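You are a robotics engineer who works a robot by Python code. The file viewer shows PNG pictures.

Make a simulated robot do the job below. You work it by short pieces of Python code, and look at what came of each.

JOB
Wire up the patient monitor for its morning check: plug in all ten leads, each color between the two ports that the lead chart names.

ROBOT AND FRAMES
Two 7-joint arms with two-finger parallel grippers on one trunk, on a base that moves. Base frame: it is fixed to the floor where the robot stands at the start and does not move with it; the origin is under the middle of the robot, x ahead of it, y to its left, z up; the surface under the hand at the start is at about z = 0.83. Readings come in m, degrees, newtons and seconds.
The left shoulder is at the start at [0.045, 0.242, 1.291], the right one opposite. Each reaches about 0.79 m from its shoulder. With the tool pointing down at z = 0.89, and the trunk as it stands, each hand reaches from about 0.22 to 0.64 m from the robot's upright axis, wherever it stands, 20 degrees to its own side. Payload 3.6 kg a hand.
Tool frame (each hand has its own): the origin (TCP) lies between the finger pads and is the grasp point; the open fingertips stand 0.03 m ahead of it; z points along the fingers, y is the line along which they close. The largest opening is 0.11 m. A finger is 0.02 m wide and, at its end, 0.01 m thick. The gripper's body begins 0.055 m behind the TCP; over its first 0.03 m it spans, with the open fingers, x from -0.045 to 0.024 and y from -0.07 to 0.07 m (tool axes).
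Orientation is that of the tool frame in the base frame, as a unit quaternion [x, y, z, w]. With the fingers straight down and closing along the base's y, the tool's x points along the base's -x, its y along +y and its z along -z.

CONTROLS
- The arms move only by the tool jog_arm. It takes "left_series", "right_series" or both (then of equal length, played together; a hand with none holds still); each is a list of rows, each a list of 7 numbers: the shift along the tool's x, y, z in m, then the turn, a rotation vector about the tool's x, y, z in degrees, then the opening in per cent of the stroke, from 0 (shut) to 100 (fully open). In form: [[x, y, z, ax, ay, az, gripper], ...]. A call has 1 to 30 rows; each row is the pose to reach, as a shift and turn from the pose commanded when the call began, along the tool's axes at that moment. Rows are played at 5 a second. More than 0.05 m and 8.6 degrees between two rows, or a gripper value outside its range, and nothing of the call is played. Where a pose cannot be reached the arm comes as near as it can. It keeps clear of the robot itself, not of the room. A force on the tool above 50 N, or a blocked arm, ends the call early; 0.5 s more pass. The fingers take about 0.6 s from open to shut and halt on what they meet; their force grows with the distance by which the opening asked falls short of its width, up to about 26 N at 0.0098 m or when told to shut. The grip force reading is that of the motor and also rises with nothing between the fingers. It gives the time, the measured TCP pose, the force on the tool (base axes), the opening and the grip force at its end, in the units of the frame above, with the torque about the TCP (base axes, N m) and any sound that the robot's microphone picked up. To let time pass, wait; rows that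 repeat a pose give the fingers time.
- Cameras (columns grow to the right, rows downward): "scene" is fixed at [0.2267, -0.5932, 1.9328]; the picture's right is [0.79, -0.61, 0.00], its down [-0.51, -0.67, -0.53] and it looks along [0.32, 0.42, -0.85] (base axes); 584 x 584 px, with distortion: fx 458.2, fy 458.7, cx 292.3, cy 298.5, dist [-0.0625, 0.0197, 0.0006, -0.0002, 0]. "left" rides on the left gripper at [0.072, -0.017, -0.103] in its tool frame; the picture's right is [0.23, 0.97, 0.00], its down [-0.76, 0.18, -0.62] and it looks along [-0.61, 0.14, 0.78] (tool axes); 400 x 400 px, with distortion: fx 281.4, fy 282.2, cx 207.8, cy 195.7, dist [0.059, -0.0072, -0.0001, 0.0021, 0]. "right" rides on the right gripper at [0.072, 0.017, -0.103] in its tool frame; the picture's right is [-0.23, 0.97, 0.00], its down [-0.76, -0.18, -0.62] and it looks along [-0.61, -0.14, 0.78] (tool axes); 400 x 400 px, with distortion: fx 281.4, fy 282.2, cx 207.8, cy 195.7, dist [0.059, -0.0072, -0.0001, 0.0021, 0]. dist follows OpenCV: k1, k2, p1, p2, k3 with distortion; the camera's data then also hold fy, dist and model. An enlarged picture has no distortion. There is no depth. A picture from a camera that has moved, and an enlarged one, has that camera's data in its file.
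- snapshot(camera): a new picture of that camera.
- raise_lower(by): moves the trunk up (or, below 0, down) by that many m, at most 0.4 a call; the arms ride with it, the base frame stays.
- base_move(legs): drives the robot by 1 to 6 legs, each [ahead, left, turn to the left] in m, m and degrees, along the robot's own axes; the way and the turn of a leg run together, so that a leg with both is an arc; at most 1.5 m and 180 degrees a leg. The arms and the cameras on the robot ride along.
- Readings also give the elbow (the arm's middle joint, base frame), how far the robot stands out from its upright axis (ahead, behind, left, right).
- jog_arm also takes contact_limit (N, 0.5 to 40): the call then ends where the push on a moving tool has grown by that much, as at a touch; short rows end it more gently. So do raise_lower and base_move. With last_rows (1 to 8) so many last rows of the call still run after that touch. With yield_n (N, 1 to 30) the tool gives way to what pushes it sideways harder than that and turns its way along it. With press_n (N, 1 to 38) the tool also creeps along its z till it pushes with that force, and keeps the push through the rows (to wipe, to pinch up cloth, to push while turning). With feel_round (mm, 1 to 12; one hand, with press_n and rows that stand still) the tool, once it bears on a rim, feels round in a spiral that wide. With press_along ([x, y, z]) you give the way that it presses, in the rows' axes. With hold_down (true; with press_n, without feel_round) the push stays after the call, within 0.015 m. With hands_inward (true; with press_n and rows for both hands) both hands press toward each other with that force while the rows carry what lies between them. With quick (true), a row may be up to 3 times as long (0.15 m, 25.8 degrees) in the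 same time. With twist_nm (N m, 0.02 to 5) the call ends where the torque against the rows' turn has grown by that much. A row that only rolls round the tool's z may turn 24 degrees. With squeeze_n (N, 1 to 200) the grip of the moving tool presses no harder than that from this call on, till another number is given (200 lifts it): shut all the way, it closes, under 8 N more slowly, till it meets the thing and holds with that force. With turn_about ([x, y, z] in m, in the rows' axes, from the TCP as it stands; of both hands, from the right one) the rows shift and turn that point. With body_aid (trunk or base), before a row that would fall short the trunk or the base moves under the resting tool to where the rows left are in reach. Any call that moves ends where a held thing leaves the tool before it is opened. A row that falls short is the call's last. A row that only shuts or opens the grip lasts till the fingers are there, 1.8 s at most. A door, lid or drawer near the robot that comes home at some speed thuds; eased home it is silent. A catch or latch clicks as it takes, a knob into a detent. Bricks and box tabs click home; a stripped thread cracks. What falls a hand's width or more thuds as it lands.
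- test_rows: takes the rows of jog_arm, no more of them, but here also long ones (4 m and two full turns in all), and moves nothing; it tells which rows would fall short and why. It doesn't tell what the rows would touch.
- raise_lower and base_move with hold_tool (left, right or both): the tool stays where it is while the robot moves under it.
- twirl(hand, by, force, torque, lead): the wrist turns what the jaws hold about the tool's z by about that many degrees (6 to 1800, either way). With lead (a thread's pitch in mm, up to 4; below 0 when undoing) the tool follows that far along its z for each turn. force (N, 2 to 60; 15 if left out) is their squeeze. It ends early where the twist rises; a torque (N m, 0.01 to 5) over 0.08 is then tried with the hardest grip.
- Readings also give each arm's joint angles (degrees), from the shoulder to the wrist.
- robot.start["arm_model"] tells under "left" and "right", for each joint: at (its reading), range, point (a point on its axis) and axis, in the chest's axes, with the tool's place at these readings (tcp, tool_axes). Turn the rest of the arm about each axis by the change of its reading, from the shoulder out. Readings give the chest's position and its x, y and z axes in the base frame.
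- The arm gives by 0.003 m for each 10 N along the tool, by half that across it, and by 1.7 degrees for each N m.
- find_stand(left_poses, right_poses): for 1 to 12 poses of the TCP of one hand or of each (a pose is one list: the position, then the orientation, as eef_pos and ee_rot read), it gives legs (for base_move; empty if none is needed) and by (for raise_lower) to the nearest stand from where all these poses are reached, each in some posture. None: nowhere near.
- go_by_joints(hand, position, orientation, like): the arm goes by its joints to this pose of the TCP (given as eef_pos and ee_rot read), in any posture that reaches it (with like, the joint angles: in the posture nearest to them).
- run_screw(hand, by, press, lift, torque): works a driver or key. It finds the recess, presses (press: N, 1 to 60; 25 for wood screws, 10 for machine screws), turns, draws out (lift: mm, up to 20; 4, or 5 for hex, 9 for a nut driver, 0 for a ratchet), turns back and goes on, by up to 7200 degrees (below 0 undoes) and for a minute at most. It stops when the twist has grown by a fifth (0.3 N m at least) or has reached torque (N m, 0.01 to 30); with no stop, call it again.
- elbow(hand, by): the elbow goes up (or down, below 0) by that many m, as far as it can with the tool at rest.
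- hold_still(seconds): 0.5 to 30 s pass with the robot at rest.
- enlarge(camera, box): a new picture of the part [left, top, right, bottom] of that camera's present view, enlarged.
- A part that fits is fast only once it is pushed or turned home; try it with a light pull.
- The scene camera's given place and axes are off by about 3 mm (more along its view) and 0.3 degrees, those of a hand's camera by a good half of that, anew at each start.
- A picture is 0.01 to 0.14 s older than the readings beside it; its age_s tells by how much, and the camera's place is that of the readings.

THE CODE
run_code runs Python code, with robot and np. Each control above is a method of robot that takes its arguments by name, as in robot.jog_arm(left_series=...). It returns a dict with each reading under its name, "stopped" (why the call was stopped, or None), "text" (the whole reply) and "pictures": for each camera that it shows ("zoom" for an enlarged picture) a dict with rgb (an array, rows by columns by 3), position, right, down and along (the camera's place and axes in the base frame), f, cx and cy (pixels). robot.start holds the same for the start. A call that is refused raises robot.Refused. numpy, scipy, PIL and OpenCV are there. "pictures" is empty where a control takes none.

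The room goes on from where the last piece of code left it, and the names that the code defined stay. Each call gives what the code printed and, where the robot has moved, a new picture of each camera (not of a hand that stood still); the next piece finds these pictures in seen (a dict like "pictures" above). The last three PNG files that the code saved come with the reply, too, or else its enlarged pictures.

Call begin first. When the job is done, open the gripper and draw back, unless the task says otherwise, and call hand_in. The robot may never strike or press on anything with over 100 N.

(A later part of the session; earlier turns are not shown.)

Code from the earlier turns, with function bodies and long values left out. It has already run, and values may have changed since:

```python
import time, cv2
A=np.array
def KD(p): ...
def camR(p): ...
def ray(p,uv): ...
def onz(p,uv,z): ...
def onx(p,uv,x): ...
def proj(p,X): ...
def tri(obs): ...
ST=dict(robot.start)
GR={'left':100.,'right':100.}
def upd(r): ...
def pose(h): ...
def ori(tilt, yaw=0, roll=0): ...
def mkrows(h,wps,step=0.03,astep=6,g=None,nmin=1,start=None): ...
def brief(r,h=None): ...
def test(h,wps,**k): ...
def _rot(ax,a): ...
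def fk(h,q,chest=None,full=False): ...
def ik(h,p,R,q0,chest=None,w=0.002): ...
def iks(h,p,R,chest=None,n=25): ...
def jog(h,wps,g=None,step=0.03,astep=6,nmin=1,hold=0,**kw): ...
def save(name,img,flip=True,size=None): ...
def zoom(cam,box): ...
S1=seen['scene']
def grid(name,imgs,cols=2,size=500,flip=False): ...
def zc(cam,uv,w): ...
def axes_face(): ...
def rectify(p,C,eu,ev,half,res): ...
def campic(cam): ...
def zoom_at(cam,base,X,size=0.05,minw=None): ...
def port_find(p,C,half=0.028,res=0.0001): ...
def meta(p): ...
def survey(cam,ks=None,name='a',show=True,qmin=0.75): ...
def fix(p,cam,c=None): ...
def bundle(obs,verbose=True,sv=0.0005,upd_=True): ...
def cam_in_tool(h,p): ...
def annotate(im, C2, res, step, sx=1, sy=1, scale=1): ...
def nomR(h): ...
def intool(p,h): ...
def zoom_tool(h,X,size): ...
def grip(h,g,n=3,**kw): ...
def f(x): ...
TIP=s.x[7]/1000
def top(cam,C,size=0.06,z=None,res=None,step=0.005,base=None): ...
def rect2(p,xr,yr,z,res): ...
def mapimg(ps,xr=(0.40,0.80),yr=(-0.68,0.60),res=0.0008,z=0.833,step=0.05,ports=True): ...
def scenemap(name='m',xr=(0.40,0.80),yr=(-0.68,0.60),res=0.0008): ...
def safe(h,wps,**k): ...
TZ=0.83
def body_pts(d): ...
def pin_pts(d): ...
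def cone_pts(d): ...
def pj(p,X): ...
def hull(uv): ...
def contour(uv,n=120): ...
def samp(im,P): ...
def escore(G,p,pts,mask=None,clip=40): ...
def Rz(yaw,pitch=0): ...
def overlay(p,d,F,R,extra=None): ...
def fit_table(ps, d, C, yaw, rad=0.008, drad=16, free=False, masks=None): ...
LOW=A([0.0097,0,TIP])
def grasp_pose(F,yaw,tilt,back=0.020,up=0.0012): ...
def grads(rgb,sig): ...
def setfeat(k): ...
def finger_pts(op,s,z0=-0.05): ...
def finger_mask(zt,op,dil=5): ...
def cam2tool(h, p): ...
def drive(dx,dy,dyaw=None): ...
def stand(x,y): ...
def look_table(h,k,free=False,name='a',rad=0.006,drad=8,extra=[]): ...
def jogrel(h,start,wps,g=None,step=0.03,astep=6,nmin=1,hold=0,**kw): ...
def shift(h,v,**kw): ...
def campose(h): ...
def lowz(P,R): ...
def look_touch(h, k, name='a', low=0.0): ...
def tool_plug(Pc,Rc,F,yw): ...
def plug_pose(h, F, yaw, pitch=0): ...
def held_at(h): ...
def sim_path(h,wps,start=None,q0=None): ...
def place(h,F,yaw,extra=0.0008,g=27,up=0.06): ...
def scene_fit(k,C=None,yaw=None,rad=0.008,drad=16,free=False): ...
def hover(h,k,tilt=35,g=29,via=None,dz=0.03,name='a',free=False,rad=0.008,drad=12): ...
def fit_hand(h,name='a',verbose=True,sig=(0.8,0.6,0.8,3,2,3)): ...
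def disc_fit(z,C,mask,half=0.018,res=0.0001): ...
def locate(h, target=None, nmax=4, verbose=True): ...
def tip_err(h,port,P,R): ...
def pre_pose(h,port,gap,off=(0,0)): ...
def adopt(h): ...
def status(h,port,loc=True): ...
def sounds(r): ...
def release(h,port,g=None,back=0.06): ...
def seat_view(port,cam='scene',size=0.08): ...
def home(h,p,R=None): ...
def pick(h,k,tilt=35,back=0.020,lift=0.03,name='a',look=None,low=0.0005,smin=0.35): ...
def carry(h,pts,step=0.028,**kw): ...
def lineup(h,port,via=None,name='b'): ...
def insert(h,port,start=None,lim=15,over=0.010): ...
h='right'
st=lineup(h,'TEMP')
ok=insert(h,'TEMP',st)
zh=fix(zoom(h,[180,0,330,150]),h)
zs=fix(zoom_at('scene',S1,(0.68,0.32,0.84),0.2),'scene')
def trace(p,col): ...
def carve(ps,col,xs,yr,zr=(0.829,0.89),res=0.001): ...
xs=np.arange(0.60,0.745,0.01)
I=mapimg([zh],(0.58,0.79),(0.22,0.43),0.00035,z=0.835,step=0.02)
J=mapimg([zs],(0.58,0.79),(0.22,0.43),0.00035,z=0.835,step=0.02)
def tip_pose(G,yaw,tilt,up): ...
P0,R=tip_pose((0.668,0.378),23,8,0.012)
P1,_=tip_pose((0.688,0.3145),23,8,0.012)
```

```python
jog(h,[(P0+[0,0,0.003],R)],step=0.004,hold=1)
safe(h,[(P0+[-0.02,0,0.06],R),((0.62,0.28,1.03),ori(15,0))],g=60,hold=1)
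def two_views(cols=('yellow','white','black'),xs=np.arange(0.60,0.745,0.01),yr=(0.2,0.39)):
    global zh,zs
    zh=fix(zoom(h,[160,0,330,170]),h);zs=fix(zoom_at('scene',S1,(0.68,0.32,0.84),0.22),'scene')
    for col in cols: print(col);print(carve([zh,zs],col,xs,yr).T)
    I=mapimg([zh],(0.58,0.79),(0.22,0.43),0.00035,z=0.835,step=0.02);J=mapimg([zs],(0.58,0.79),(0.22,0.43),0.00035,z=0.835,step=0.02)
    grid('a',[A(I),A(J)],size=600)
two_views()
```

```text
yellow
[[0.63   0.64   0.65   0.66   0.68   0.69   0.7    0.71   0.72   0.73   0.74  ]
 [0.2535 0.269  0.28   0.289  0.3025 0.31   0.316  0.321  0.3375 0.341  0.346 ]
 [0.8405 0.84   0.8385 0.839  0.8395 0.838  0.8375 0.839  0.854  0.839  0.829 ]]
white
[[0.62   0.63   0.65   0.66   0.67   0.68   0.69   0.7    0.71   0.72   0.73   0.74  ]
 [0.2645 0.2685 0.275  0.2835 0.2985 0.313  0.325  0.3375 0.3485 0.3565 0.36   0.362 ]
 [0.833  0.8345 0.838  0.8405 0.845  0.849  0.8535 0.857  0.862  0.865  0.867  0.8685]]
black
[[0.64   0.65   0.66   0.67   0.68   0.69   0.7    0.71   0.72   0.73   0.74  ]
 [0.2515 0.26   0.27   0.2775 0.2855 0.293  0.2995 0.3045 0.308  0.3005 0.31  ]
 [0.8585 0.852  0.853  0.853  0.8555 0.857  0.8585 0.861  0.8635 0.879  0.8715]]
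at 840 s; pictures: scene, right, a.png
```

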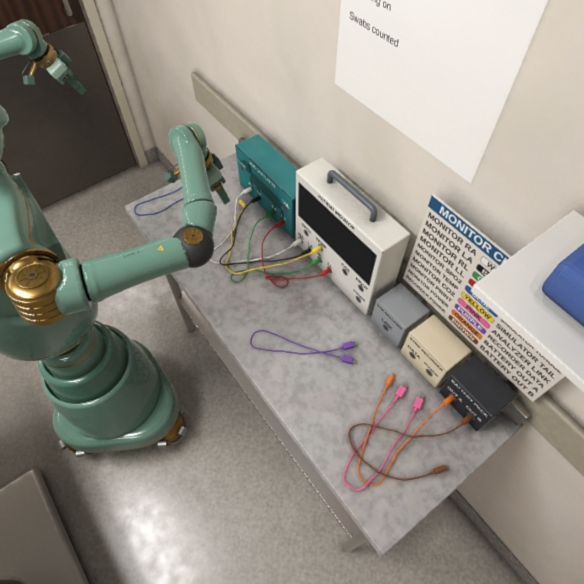

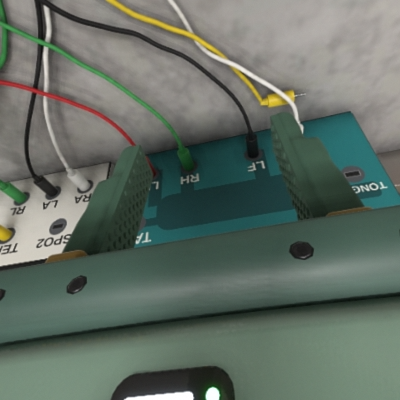

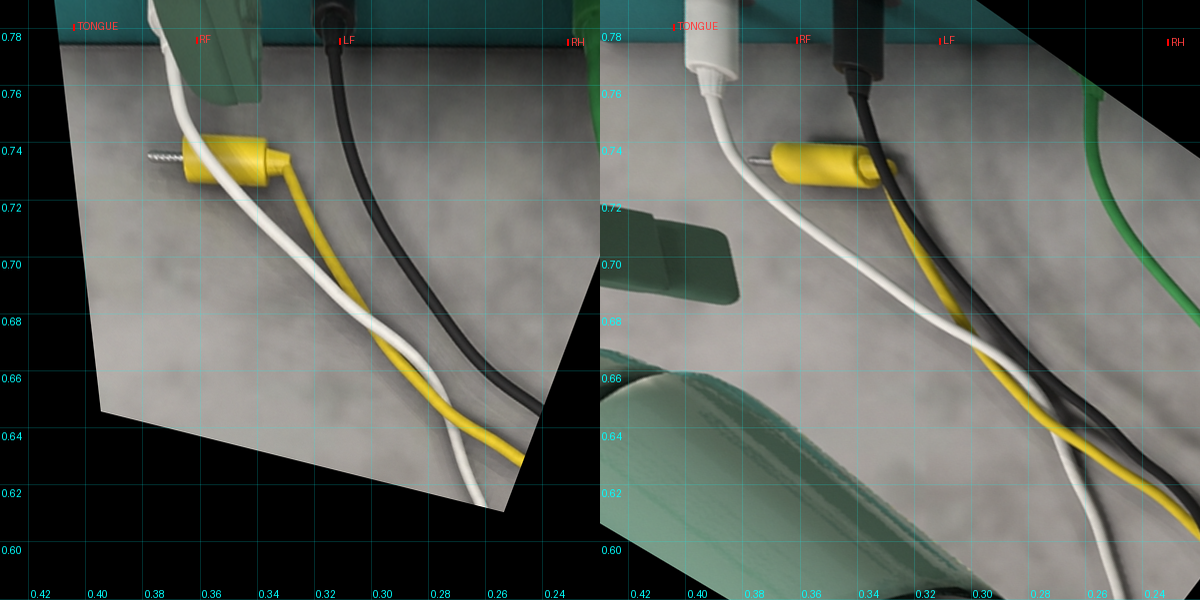

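```python
safe(h,[((0.56,0.22,1.0),ori(0,20))],g=100,hold=1)
zh=fix(zoom(h,[90,0,320,230]),h);save('b',campic(h)['rgb'],size=900)
safe(h,[((0.50,0.0,1.08),ori(10,10)),((0.48,-0.22,1.1),ori(15,0))],hold=1)
zs=fix(zoom_at('scene',S1,(0.62,0.22,0.84),0.28),'scene')
for col in('yellow','white','black'): print(col);print(carve([zh,zs],col,np.arange(0.56,0.67,0.01),(0.19,0.33)).T)
I=mapimg([zh],(0.50,0.75),(0.12,0.37),0.0004,z=0.838,step=0.02);J=mapimg([zs],(0.50,0.75),(0.12,0.37),0.0004,z=0.838,step=0.02)
grid('a',[A(I),A(J)],size=625)
```

```text
yellow
[[0.58   0.59   0.6    0.61   0.62   0.63   0.64   0.65   0.66  ]
 [0.195  0.2045 0.216  0.2255 0.239  0.2545 0.2695 0.2805 0.29  ]
 [0.8375 0.8385 0.841  0.84   0.84   0.841  0.839  0.8375 0.838 ]]
white
[[0.56   0.57   0.58   0.59   0.6    0.61   0.62   0.63   0.65   0.66  ]
 [0.2495 0.251  0.2515 0.254  0.2575 0.261  0.2655 0.27   0.2765 0.284 ]
 [0.8315 0.831  0.8315 0.832  0.8315 0.8315 0.832  0.832  0.838  0.838 ]]
black
[[0.59   0.6    0.61   0.62   0.63   0.64   0.65   0.66  ]
 [0.19   0.1975 0.2095 0.2235 0.2375 0.2465 0.2605 0.2705]
 [0.872  0.8675 0.8605 0.8545 0.8555 0.8505 0.8515 0.8525]]
at 845 s; pictures: scene, right, b.png, a.png
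```

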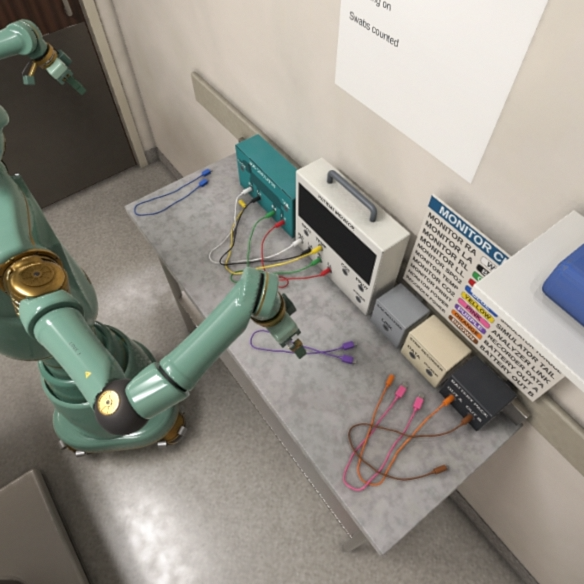

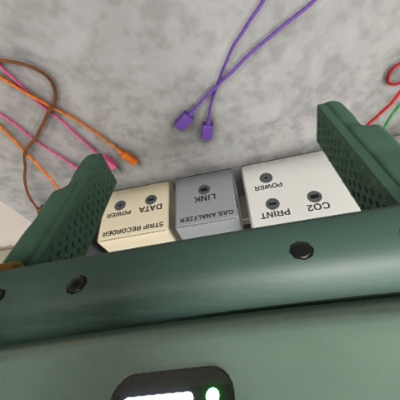

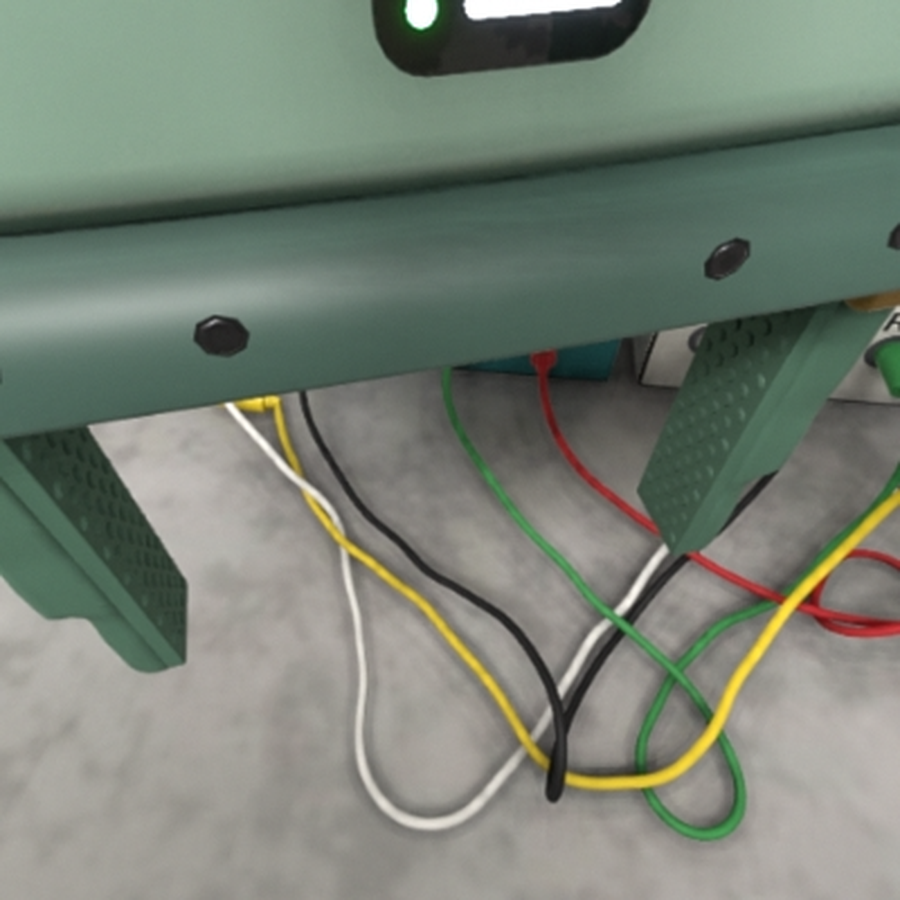

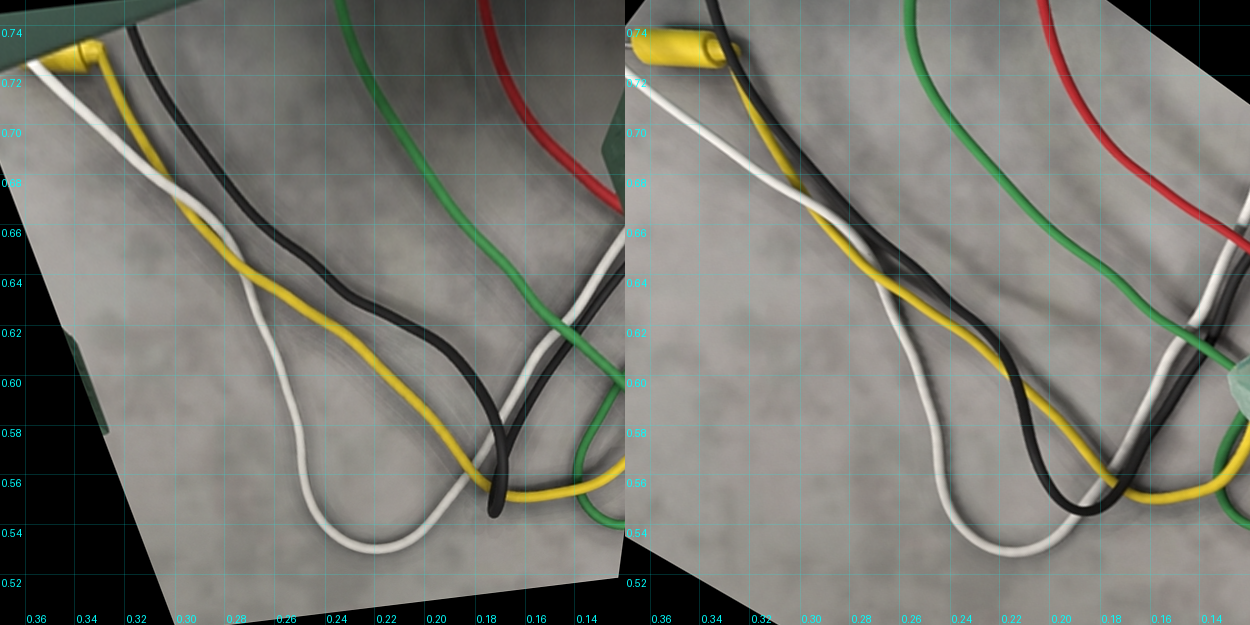

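```python
safe(h,[((0.52,0.04,1.02),ori(30,40)),((0.53,0.10,0.93),ori(25,65))],g=100,hold=1)
b=campic(h);z=zoom_at(h,b,(0.56,0.175,0.845),0.09)
grid('a',[z['rgb'],zoom_at('scene',S1,(0.56,0.175,0.845),0.08)['rgb']],size=650,flip=[True,False])
```

```text
at 849 s; pictures: scene, right, a.png
```

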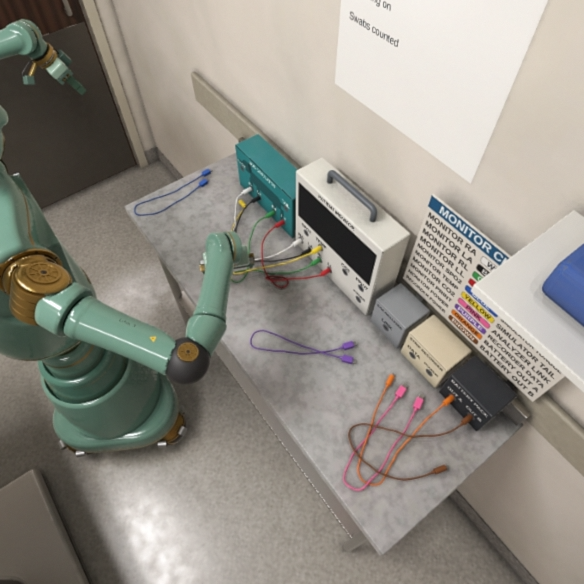

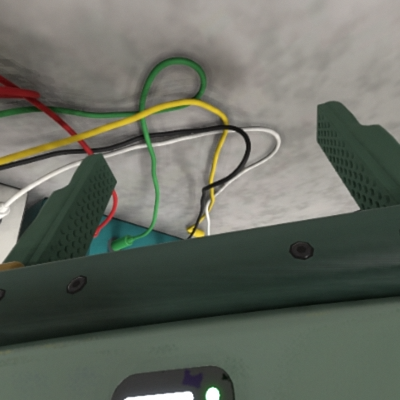

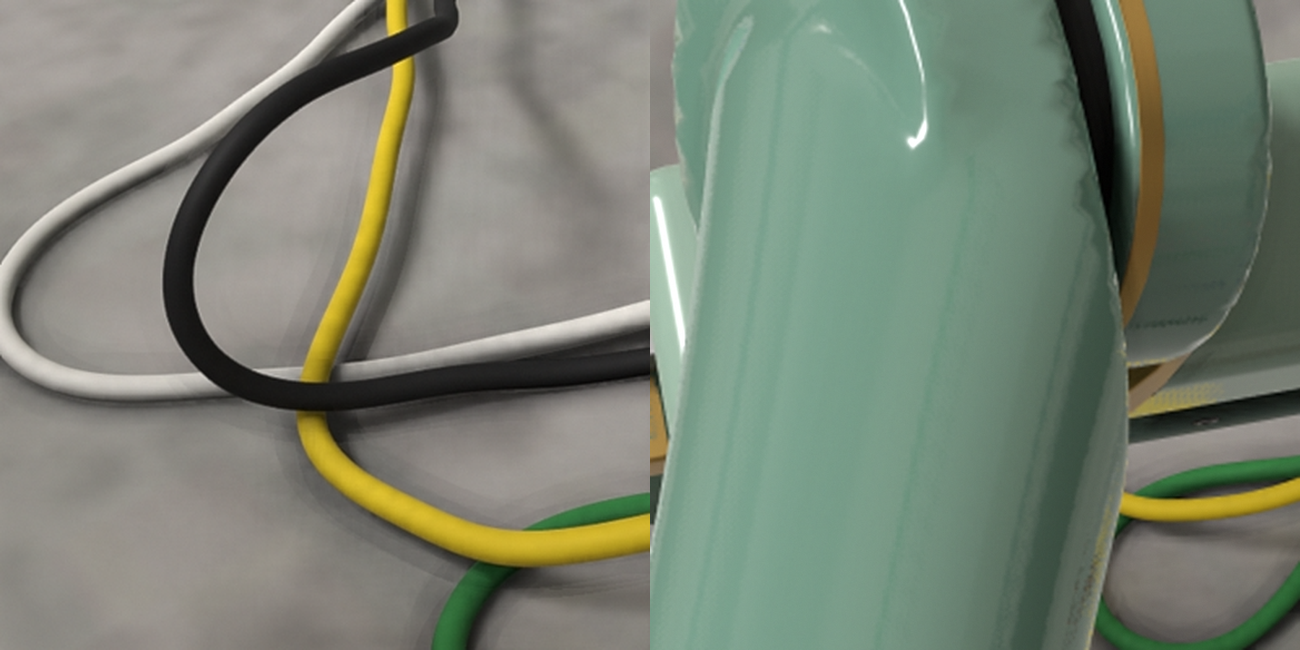

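```python
import inspect
print(LOW,TIP,GR,ST['robot x, y, heading']); brief({})
scenemap('m',(0.38,0.80),(-0.1,0.62),0.0006)
save('h',campic('right')['rgb'],flip=True,size=800)
save('s',campic('scene')['rgb'],flip=False,size=1000)
```

```text
[0.0097 0.     0.0292] 0.029189177587873486 {'left': 20.272727272727273, 'right': 100.0} [0.0504, 0.3293, -0.1]
left p [0.4724 0.8561 1.1179] F [-0.1, 0.9, 0.4] M [-0.04, 0.02, -0.01] open 0.0224 gf 0.1 elb [0.1041, 0.8784, 1.26] q [43.2, 104.2, -27.5, 106.6, 123.2, -83.3, 34.3]
right p [0.5323 0.1022 0.9283] F [0.3, 0.5, 0.3] M [-0.02, -0.02, -0.02] open 0.11 gf 0.0 elb [0.2827, -0.1661, 1.1066] q [66.8, 58.9, -68.1, 110.5, 102.9, -78.7, 4.2]
at 849 s; pictures: m.png, h.png, s.png
```

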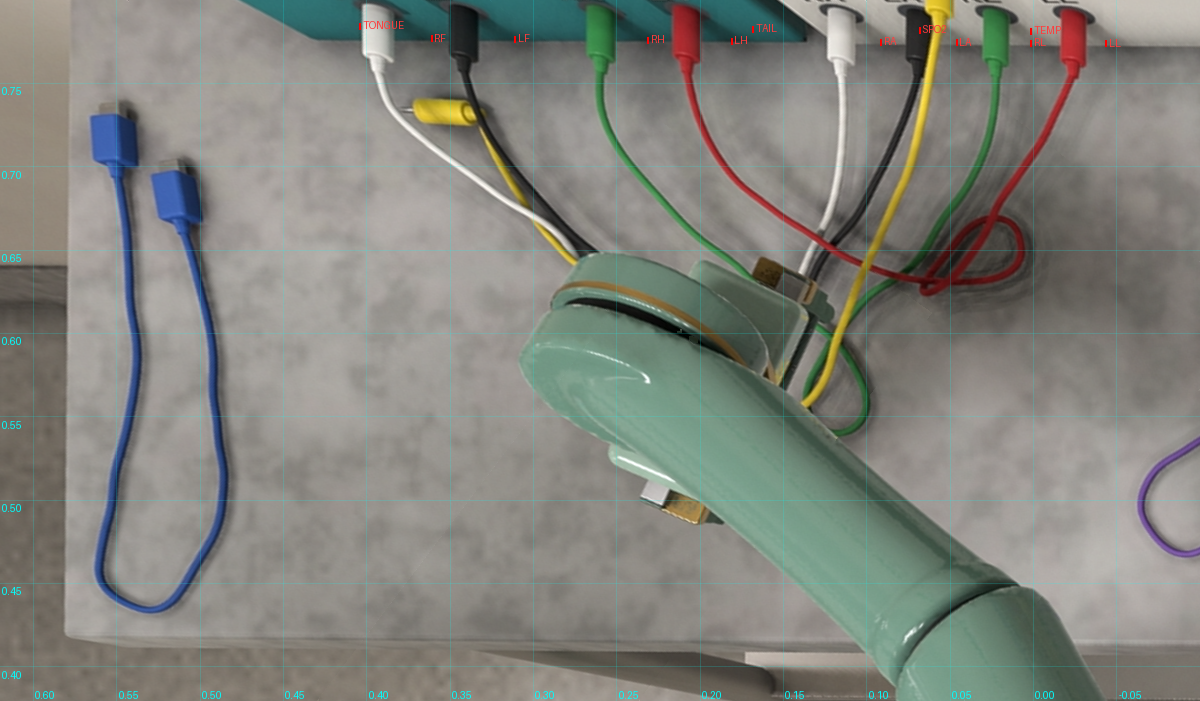

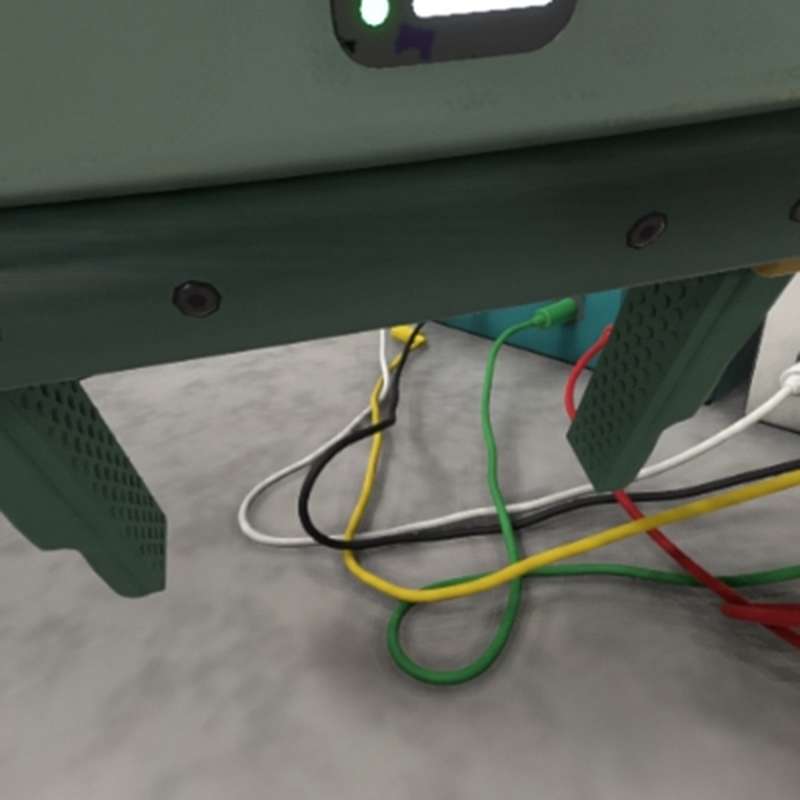

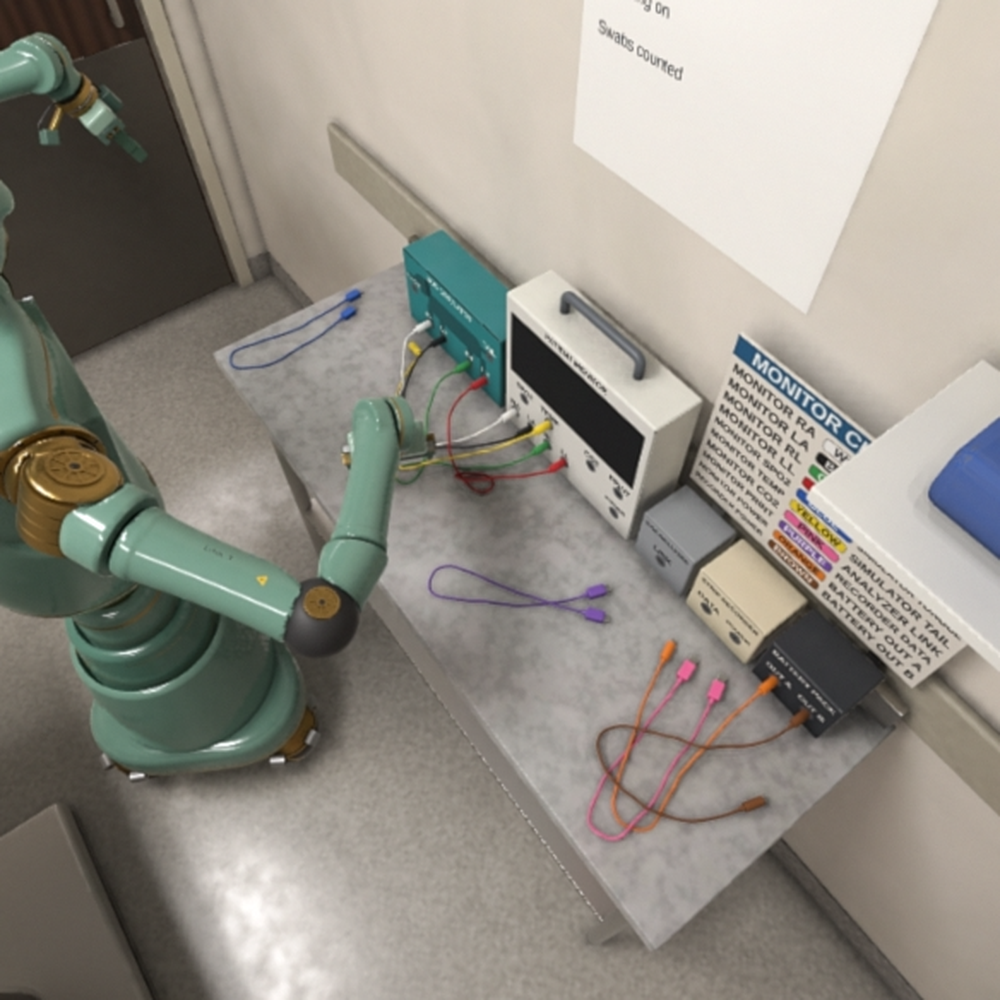

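```python
h='right'
P,R=pose(h)
V=[]
def tools_view(G,yaw,tilt,up,g=None):
    Pv,Rv=tip_pose(G,yaw,tilt,up);safe(h,[(Pv,Rv)],g=g,hold=1)
    b=fix(campic(h),h);return b,fix(zoom_at(h,b,(0.605,0.22,0.845),0.15),h)
jog(h,[(P+[0,0,0.03],R)])
V.append(tools_view((0.585,0.265),52,10,0.09,g=70))
V.append(tools_view((0.64,0.195),52,10,0.09))
grid('a',[V[0][1]['rgb'],V[1][1]['rgb']],size=700,flip=True)
brief({},h)
```

```text
right p [0.6347 0.1915 0.9504] F [-0.6, 0.0, 0.4] M [0.02, 0.01, 0.02] open 0.0768 gf 0.1 elb [0.405, -0.0321, 1.1286] q [83.9, 27.5, -77.5, 78.2, 108.1, -100.4, 27.8]
at 852 s; pictures: scene, right, a.png
```

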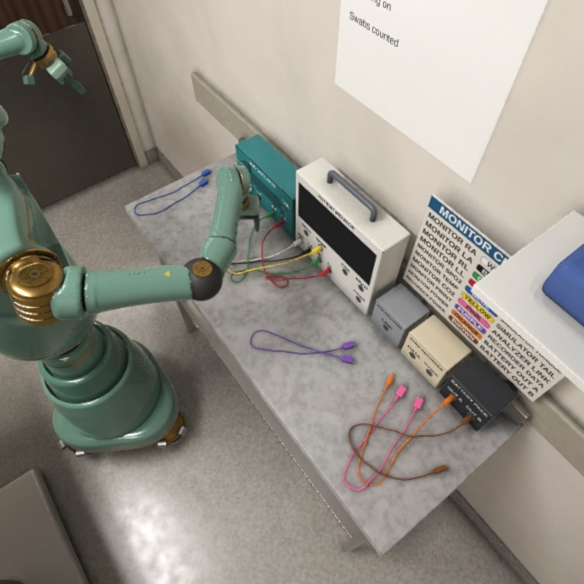

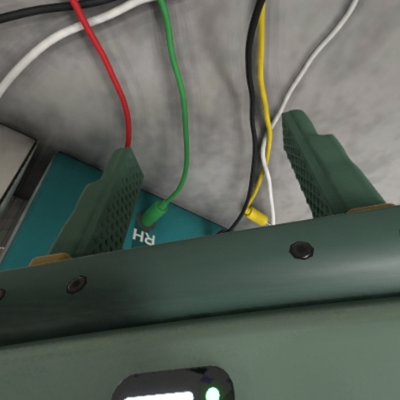

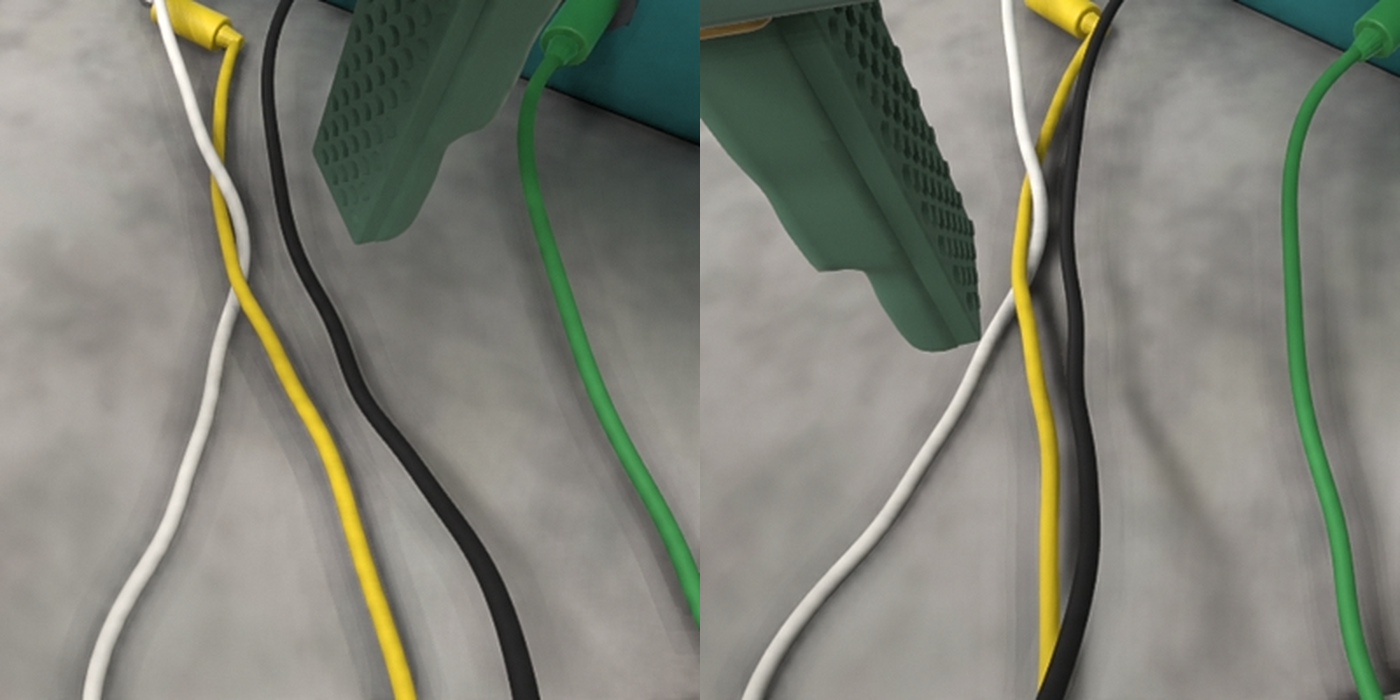

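```python
np.set_printoptions(linewidth=200)
for col in('yellow','white','black'):
    print(col);print(carve([V[0][1],V[1][1]],col,np.arange(0.58,0.73,0.01),(0.17,0.36)).T)
```

```text
yellow
[[0.59   0.6    0.61   0.62   0.63   0.64   0.65   0.66   0.68   0.69   0.7    0.71   0.72   0.73  ]
 [0.204  0.215  0.225  0.238  0.253  0.268  0.2795 0.289  0.3025 0.31   0.3195 0.3275 0.3325 0.3405]
 [0.8395 0.8405 0.8415 0.8415 0.841  0.84   0.84   0.839  0.841  0.8385 0.872  0.861  0.85   0.84  ]]
white
[[0.58   0.59   0.6    0.61   0.62   0.63   0.64   0.66   0.67   0.68   0.69   0.7    0.71  ]
 [0.251  0.2535 0.257  0.26   0.2645 0.269  0.2735 0.283  0.297  0.312  0.3245 0.337  0.348 ]
 [0.834  0.8345 0.834  0.8345 0.835  0.835  0.8345 0.8415 0.8445 0.849  0.8535 0.858  0.855 ]]
black
[[0.58   0.59   0.6    0.61   0.62   0.63   0.64   0.65   0.66   0.67   0.68   0.69   0.7    0.71   0.72   0.73  ]
 [0.1835 0.1895 0.1985 0.2095 0.2235 0.235  0.246  0.2615 0.2705 0.2775 0.286  0.293  0.2995 0.305  0.3075 0.2645]
 [0.8785 0.875  0.8705 0.8625 0.8565 0.8535 0.853  0.8575 0.8575 0.8545 0.859  0.858  0.8595 0.8595 0.866  0.879 ]]
at 852 s; pictures: none, as the robot has not moved
```

```python
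G=A([0.615,0.2315]);yw=54;nr=A([np.sin(np.radians(yw)),-np.cos(np.radians(yw))])
safe(h,[tip_pose(G-nr*0.02,yw,12,0.08),tip_pose(G-nr*0.015,yw,12,0.05)],g=14.5,hold=1)
Pc,Rc=campose(h);print((Pc-pose(h)[0])*1000)
r=jogrel(h,(Pc,Rc),[tip_pose(G-nr*0.015,yw,12,0.017)],step=0.008,hold=1,contact_limit=4)
def tipzoom(size=0.07): return zoom_tool(h,A([0,0,TIP]),size)['rgb']
i1=tipzoom()
Pc,Rc=campose(h)
r=jogrel(h,(Pc,Rc),[tip_pose(G-nr*0.003,yw,12,0.017)],step=0.004,hold=1,contact_limit=4)
i2=tipzoom()
grid('a',[i1,i2],size=600,flip=True);brief(r,h)
```

```text
[-0.1656  0.8515 -1.2375]
right p [0.6081 0.2291 0.8777] F [0.9, -0.6, 0.8] M [0.01, 0.02, -0.01] open 0.0157 gf 0.1 elb [0.3972, -0.023, 1.0828] q [75.4, 25.1, -79.1, 81.1, 96.4, -90.6, 27.4]
at 857 s; pictures: scene, right, a.png
```

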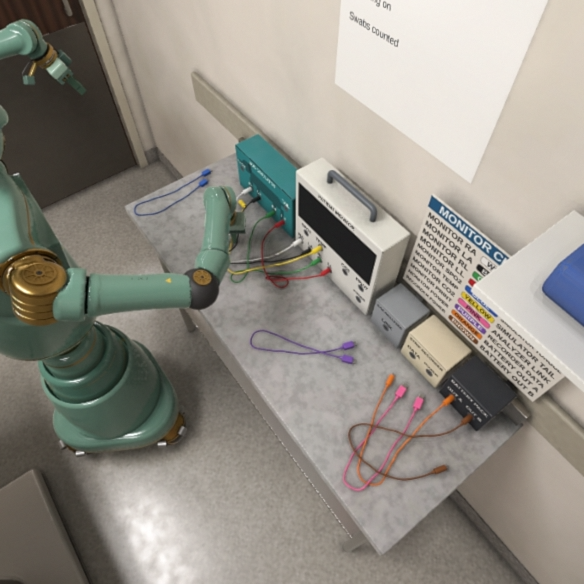

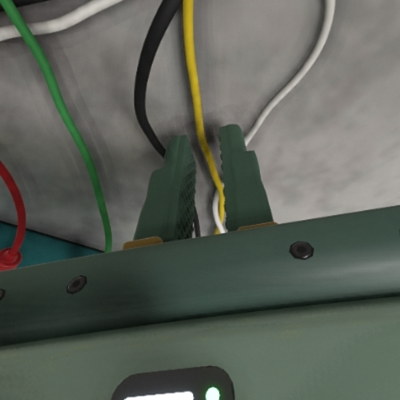

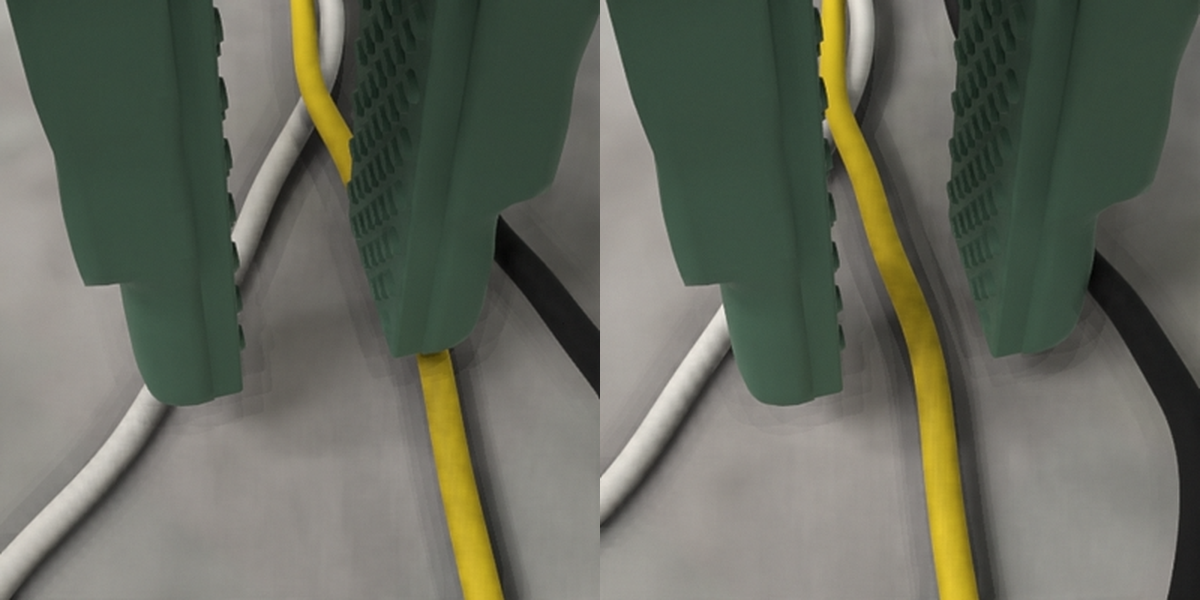

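```python
r=shift(h,[0,0,-0.0145],step=0.003,hold=1,contact_limit=4)
i1=tipzoom();print(lowz(*pose(h)))
grip(h,0,4);brief({},h)
r=shift(h,[0,0,0.012],step=0.004,hold=1)
i2=tipzoom(0.12)
grid('a',[i1,i2],size=600,flip=True);brief(r,h)
```

```text
0.002543900601244098
right p [0.6098 0.23   0.8627] F [0.7, 0.0, 0.0] M [-0.01, -0.01, -0.01] open 0.0029 gf 25.2 elb [0.3921, -0.0148, 1.0785] q [73.9, 24.4, -79.2, 79.4, 94.6, -88.8, 25.8]
right p [0.6091 0.229  0.8754] F [-0.5, 0.5, -0.6] M [-0.02, 0.03, -0.01] open 0.0029 gf 26.1 elb [0.394, -0.0204, 1.0861] q [75.1, 25.0, -79.1, 80.7, 96.0, -90.3, 27.0]
at 861 s; pictures: scene, right, a.png
```

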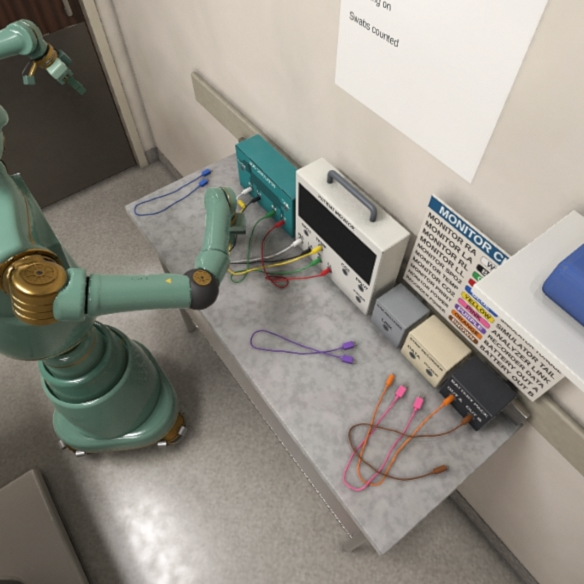

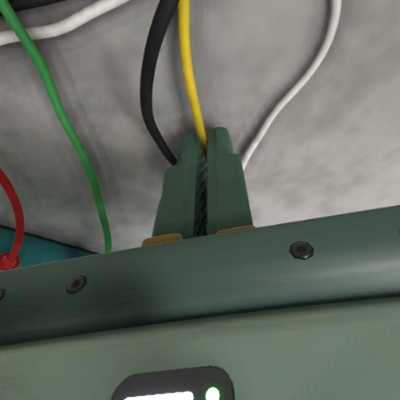

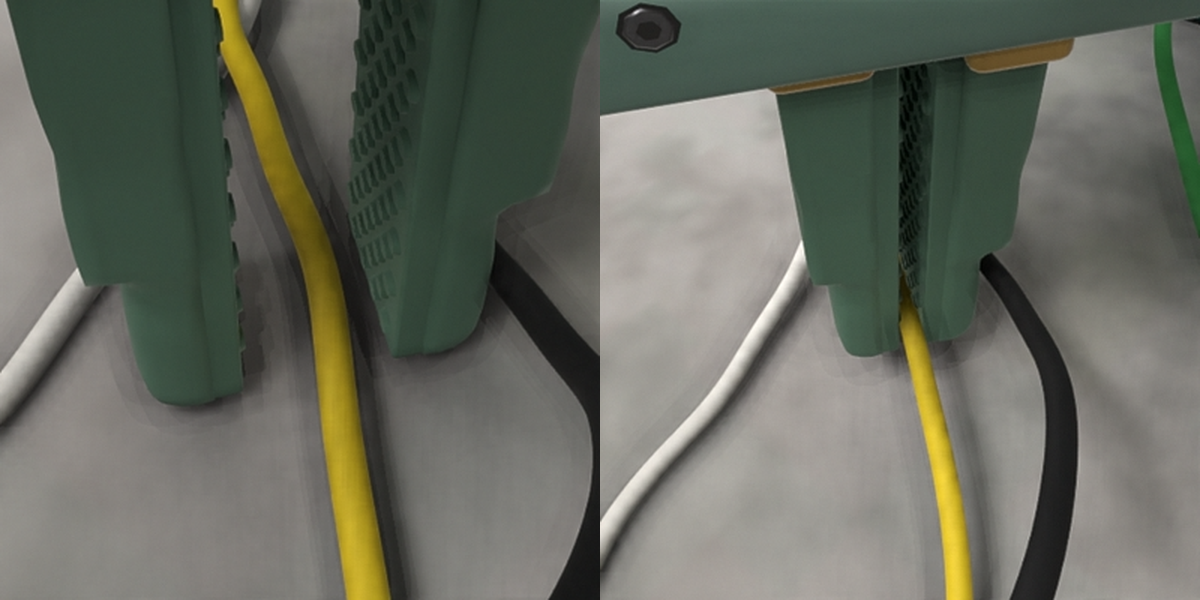

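```python
r=jog(h,[tip_pose((0.58,0.262),52,12,0.014),tip_pose((0.548,0.272),48,12,0.014)],step=0.005,hold=1,contact_limit=3.5);brief(r,h);print(sounds(r))
scenemap('m',(0.42,0.80),(0.0,0.5),0.0005)
save('h',campic(h)['rgb'],flip=True,size=700)
```

```text
right p [0.5433 0.2666 0.8761] F [0.0, -0.7, 0.2] M [0.02, 0.01, 0.02] open 0.0029 gf 25.9 elb [0.3887, -0.0236, 1.0762] q [74.2, 25.9, -83.2, 96.7, 91.3, -92.1, 49.4]
[]
at 864 s; pictures: scene, right, m.png, h.png
```

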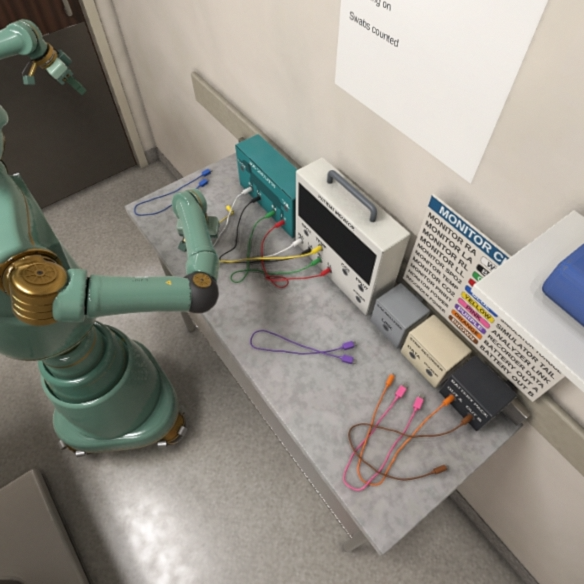

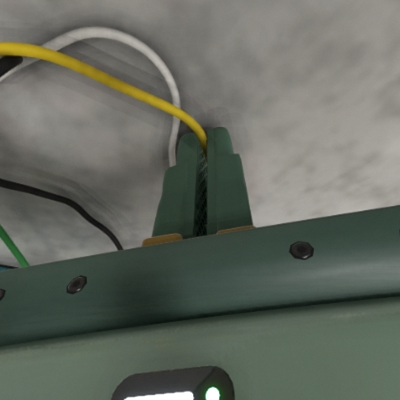

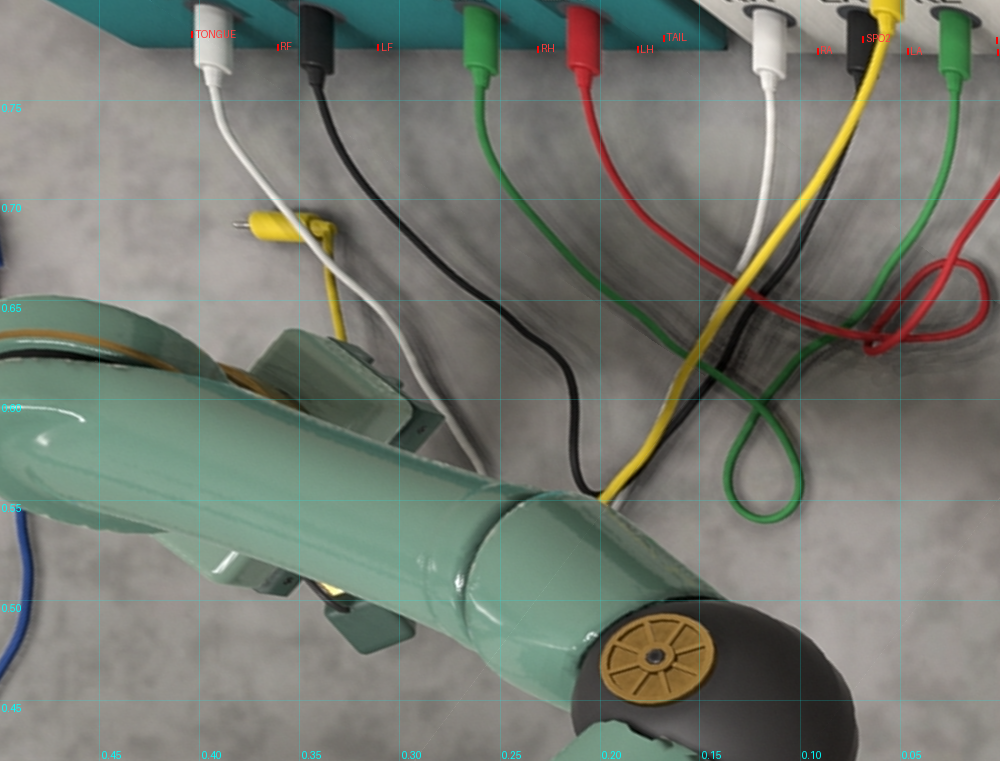

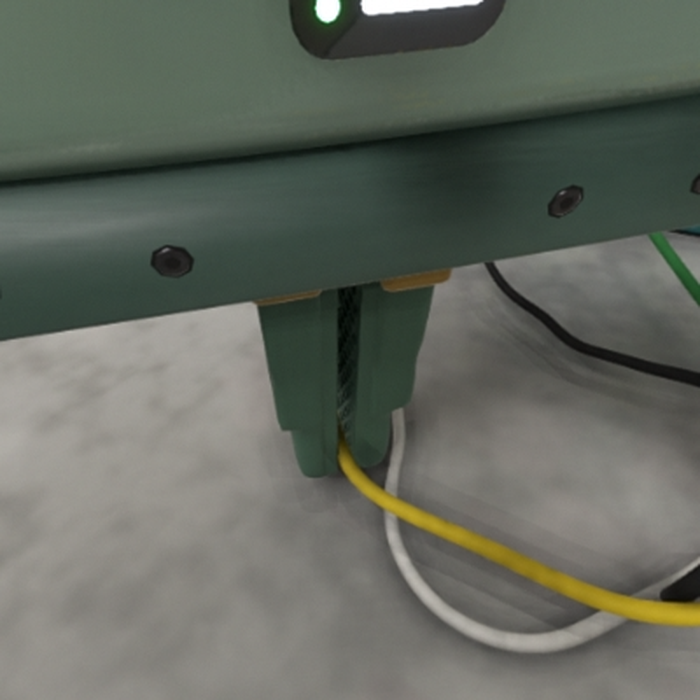

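```python
r=jog(h,[tip_pose((0.522,0.255),50,12,0.014),tip_pose((0.497,0.235),52,12,0.014)],step=0.004,hold=1,contact_limit=3.0);brief(r,h);print(sounds(r))
scenemap('m',(0.42,0.80),(0.0,0.5),0.0005)
```

```text
right p [0.4928 0.2308 0.872 ] F [0.4, -1.1, -0.3] M [-0.01, 0.02, 0.04] open 0.0029 gf 25.3 elb [0.369, -0.068, 1.0788] q [72.3, 35.3, -84.7, 110.7, 89.7, -92.4, 51.4]
[]
at 868 s; pictures: scene, right, m.png
```

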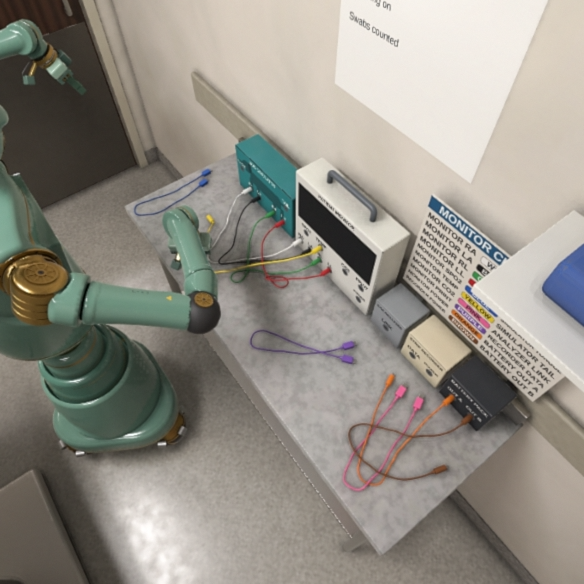

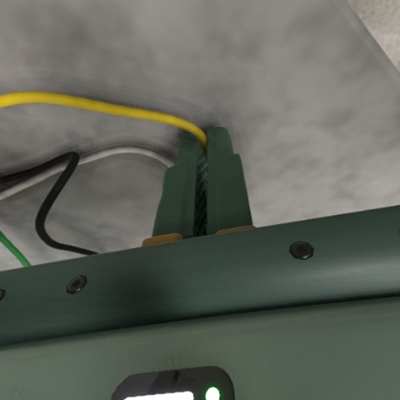

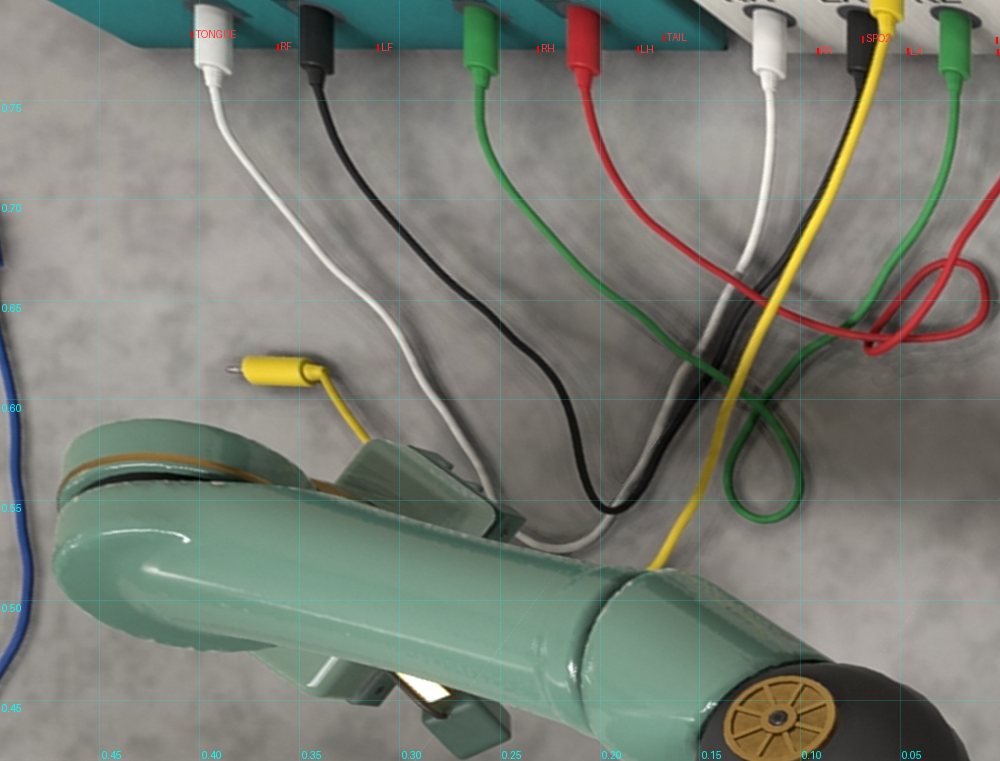

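```python
r=jog(h,[tip_pose((0.497,0.235),52,12,0.002)],step=0.002,hold=1,contact_limit=3.0)
grip(h,6,3);grip(h,12,3)
shift(h,[0,0,0.05],step=0.008)
safe(h,[(A([0.50,0.16,1.0]),ori(30,60))],g=26,hold=1)
scenemap('m',(0.42,0.80),(0.0,0.5),0.0005)
```

```text
at 875 s; pictures: scene, right, m.png
```

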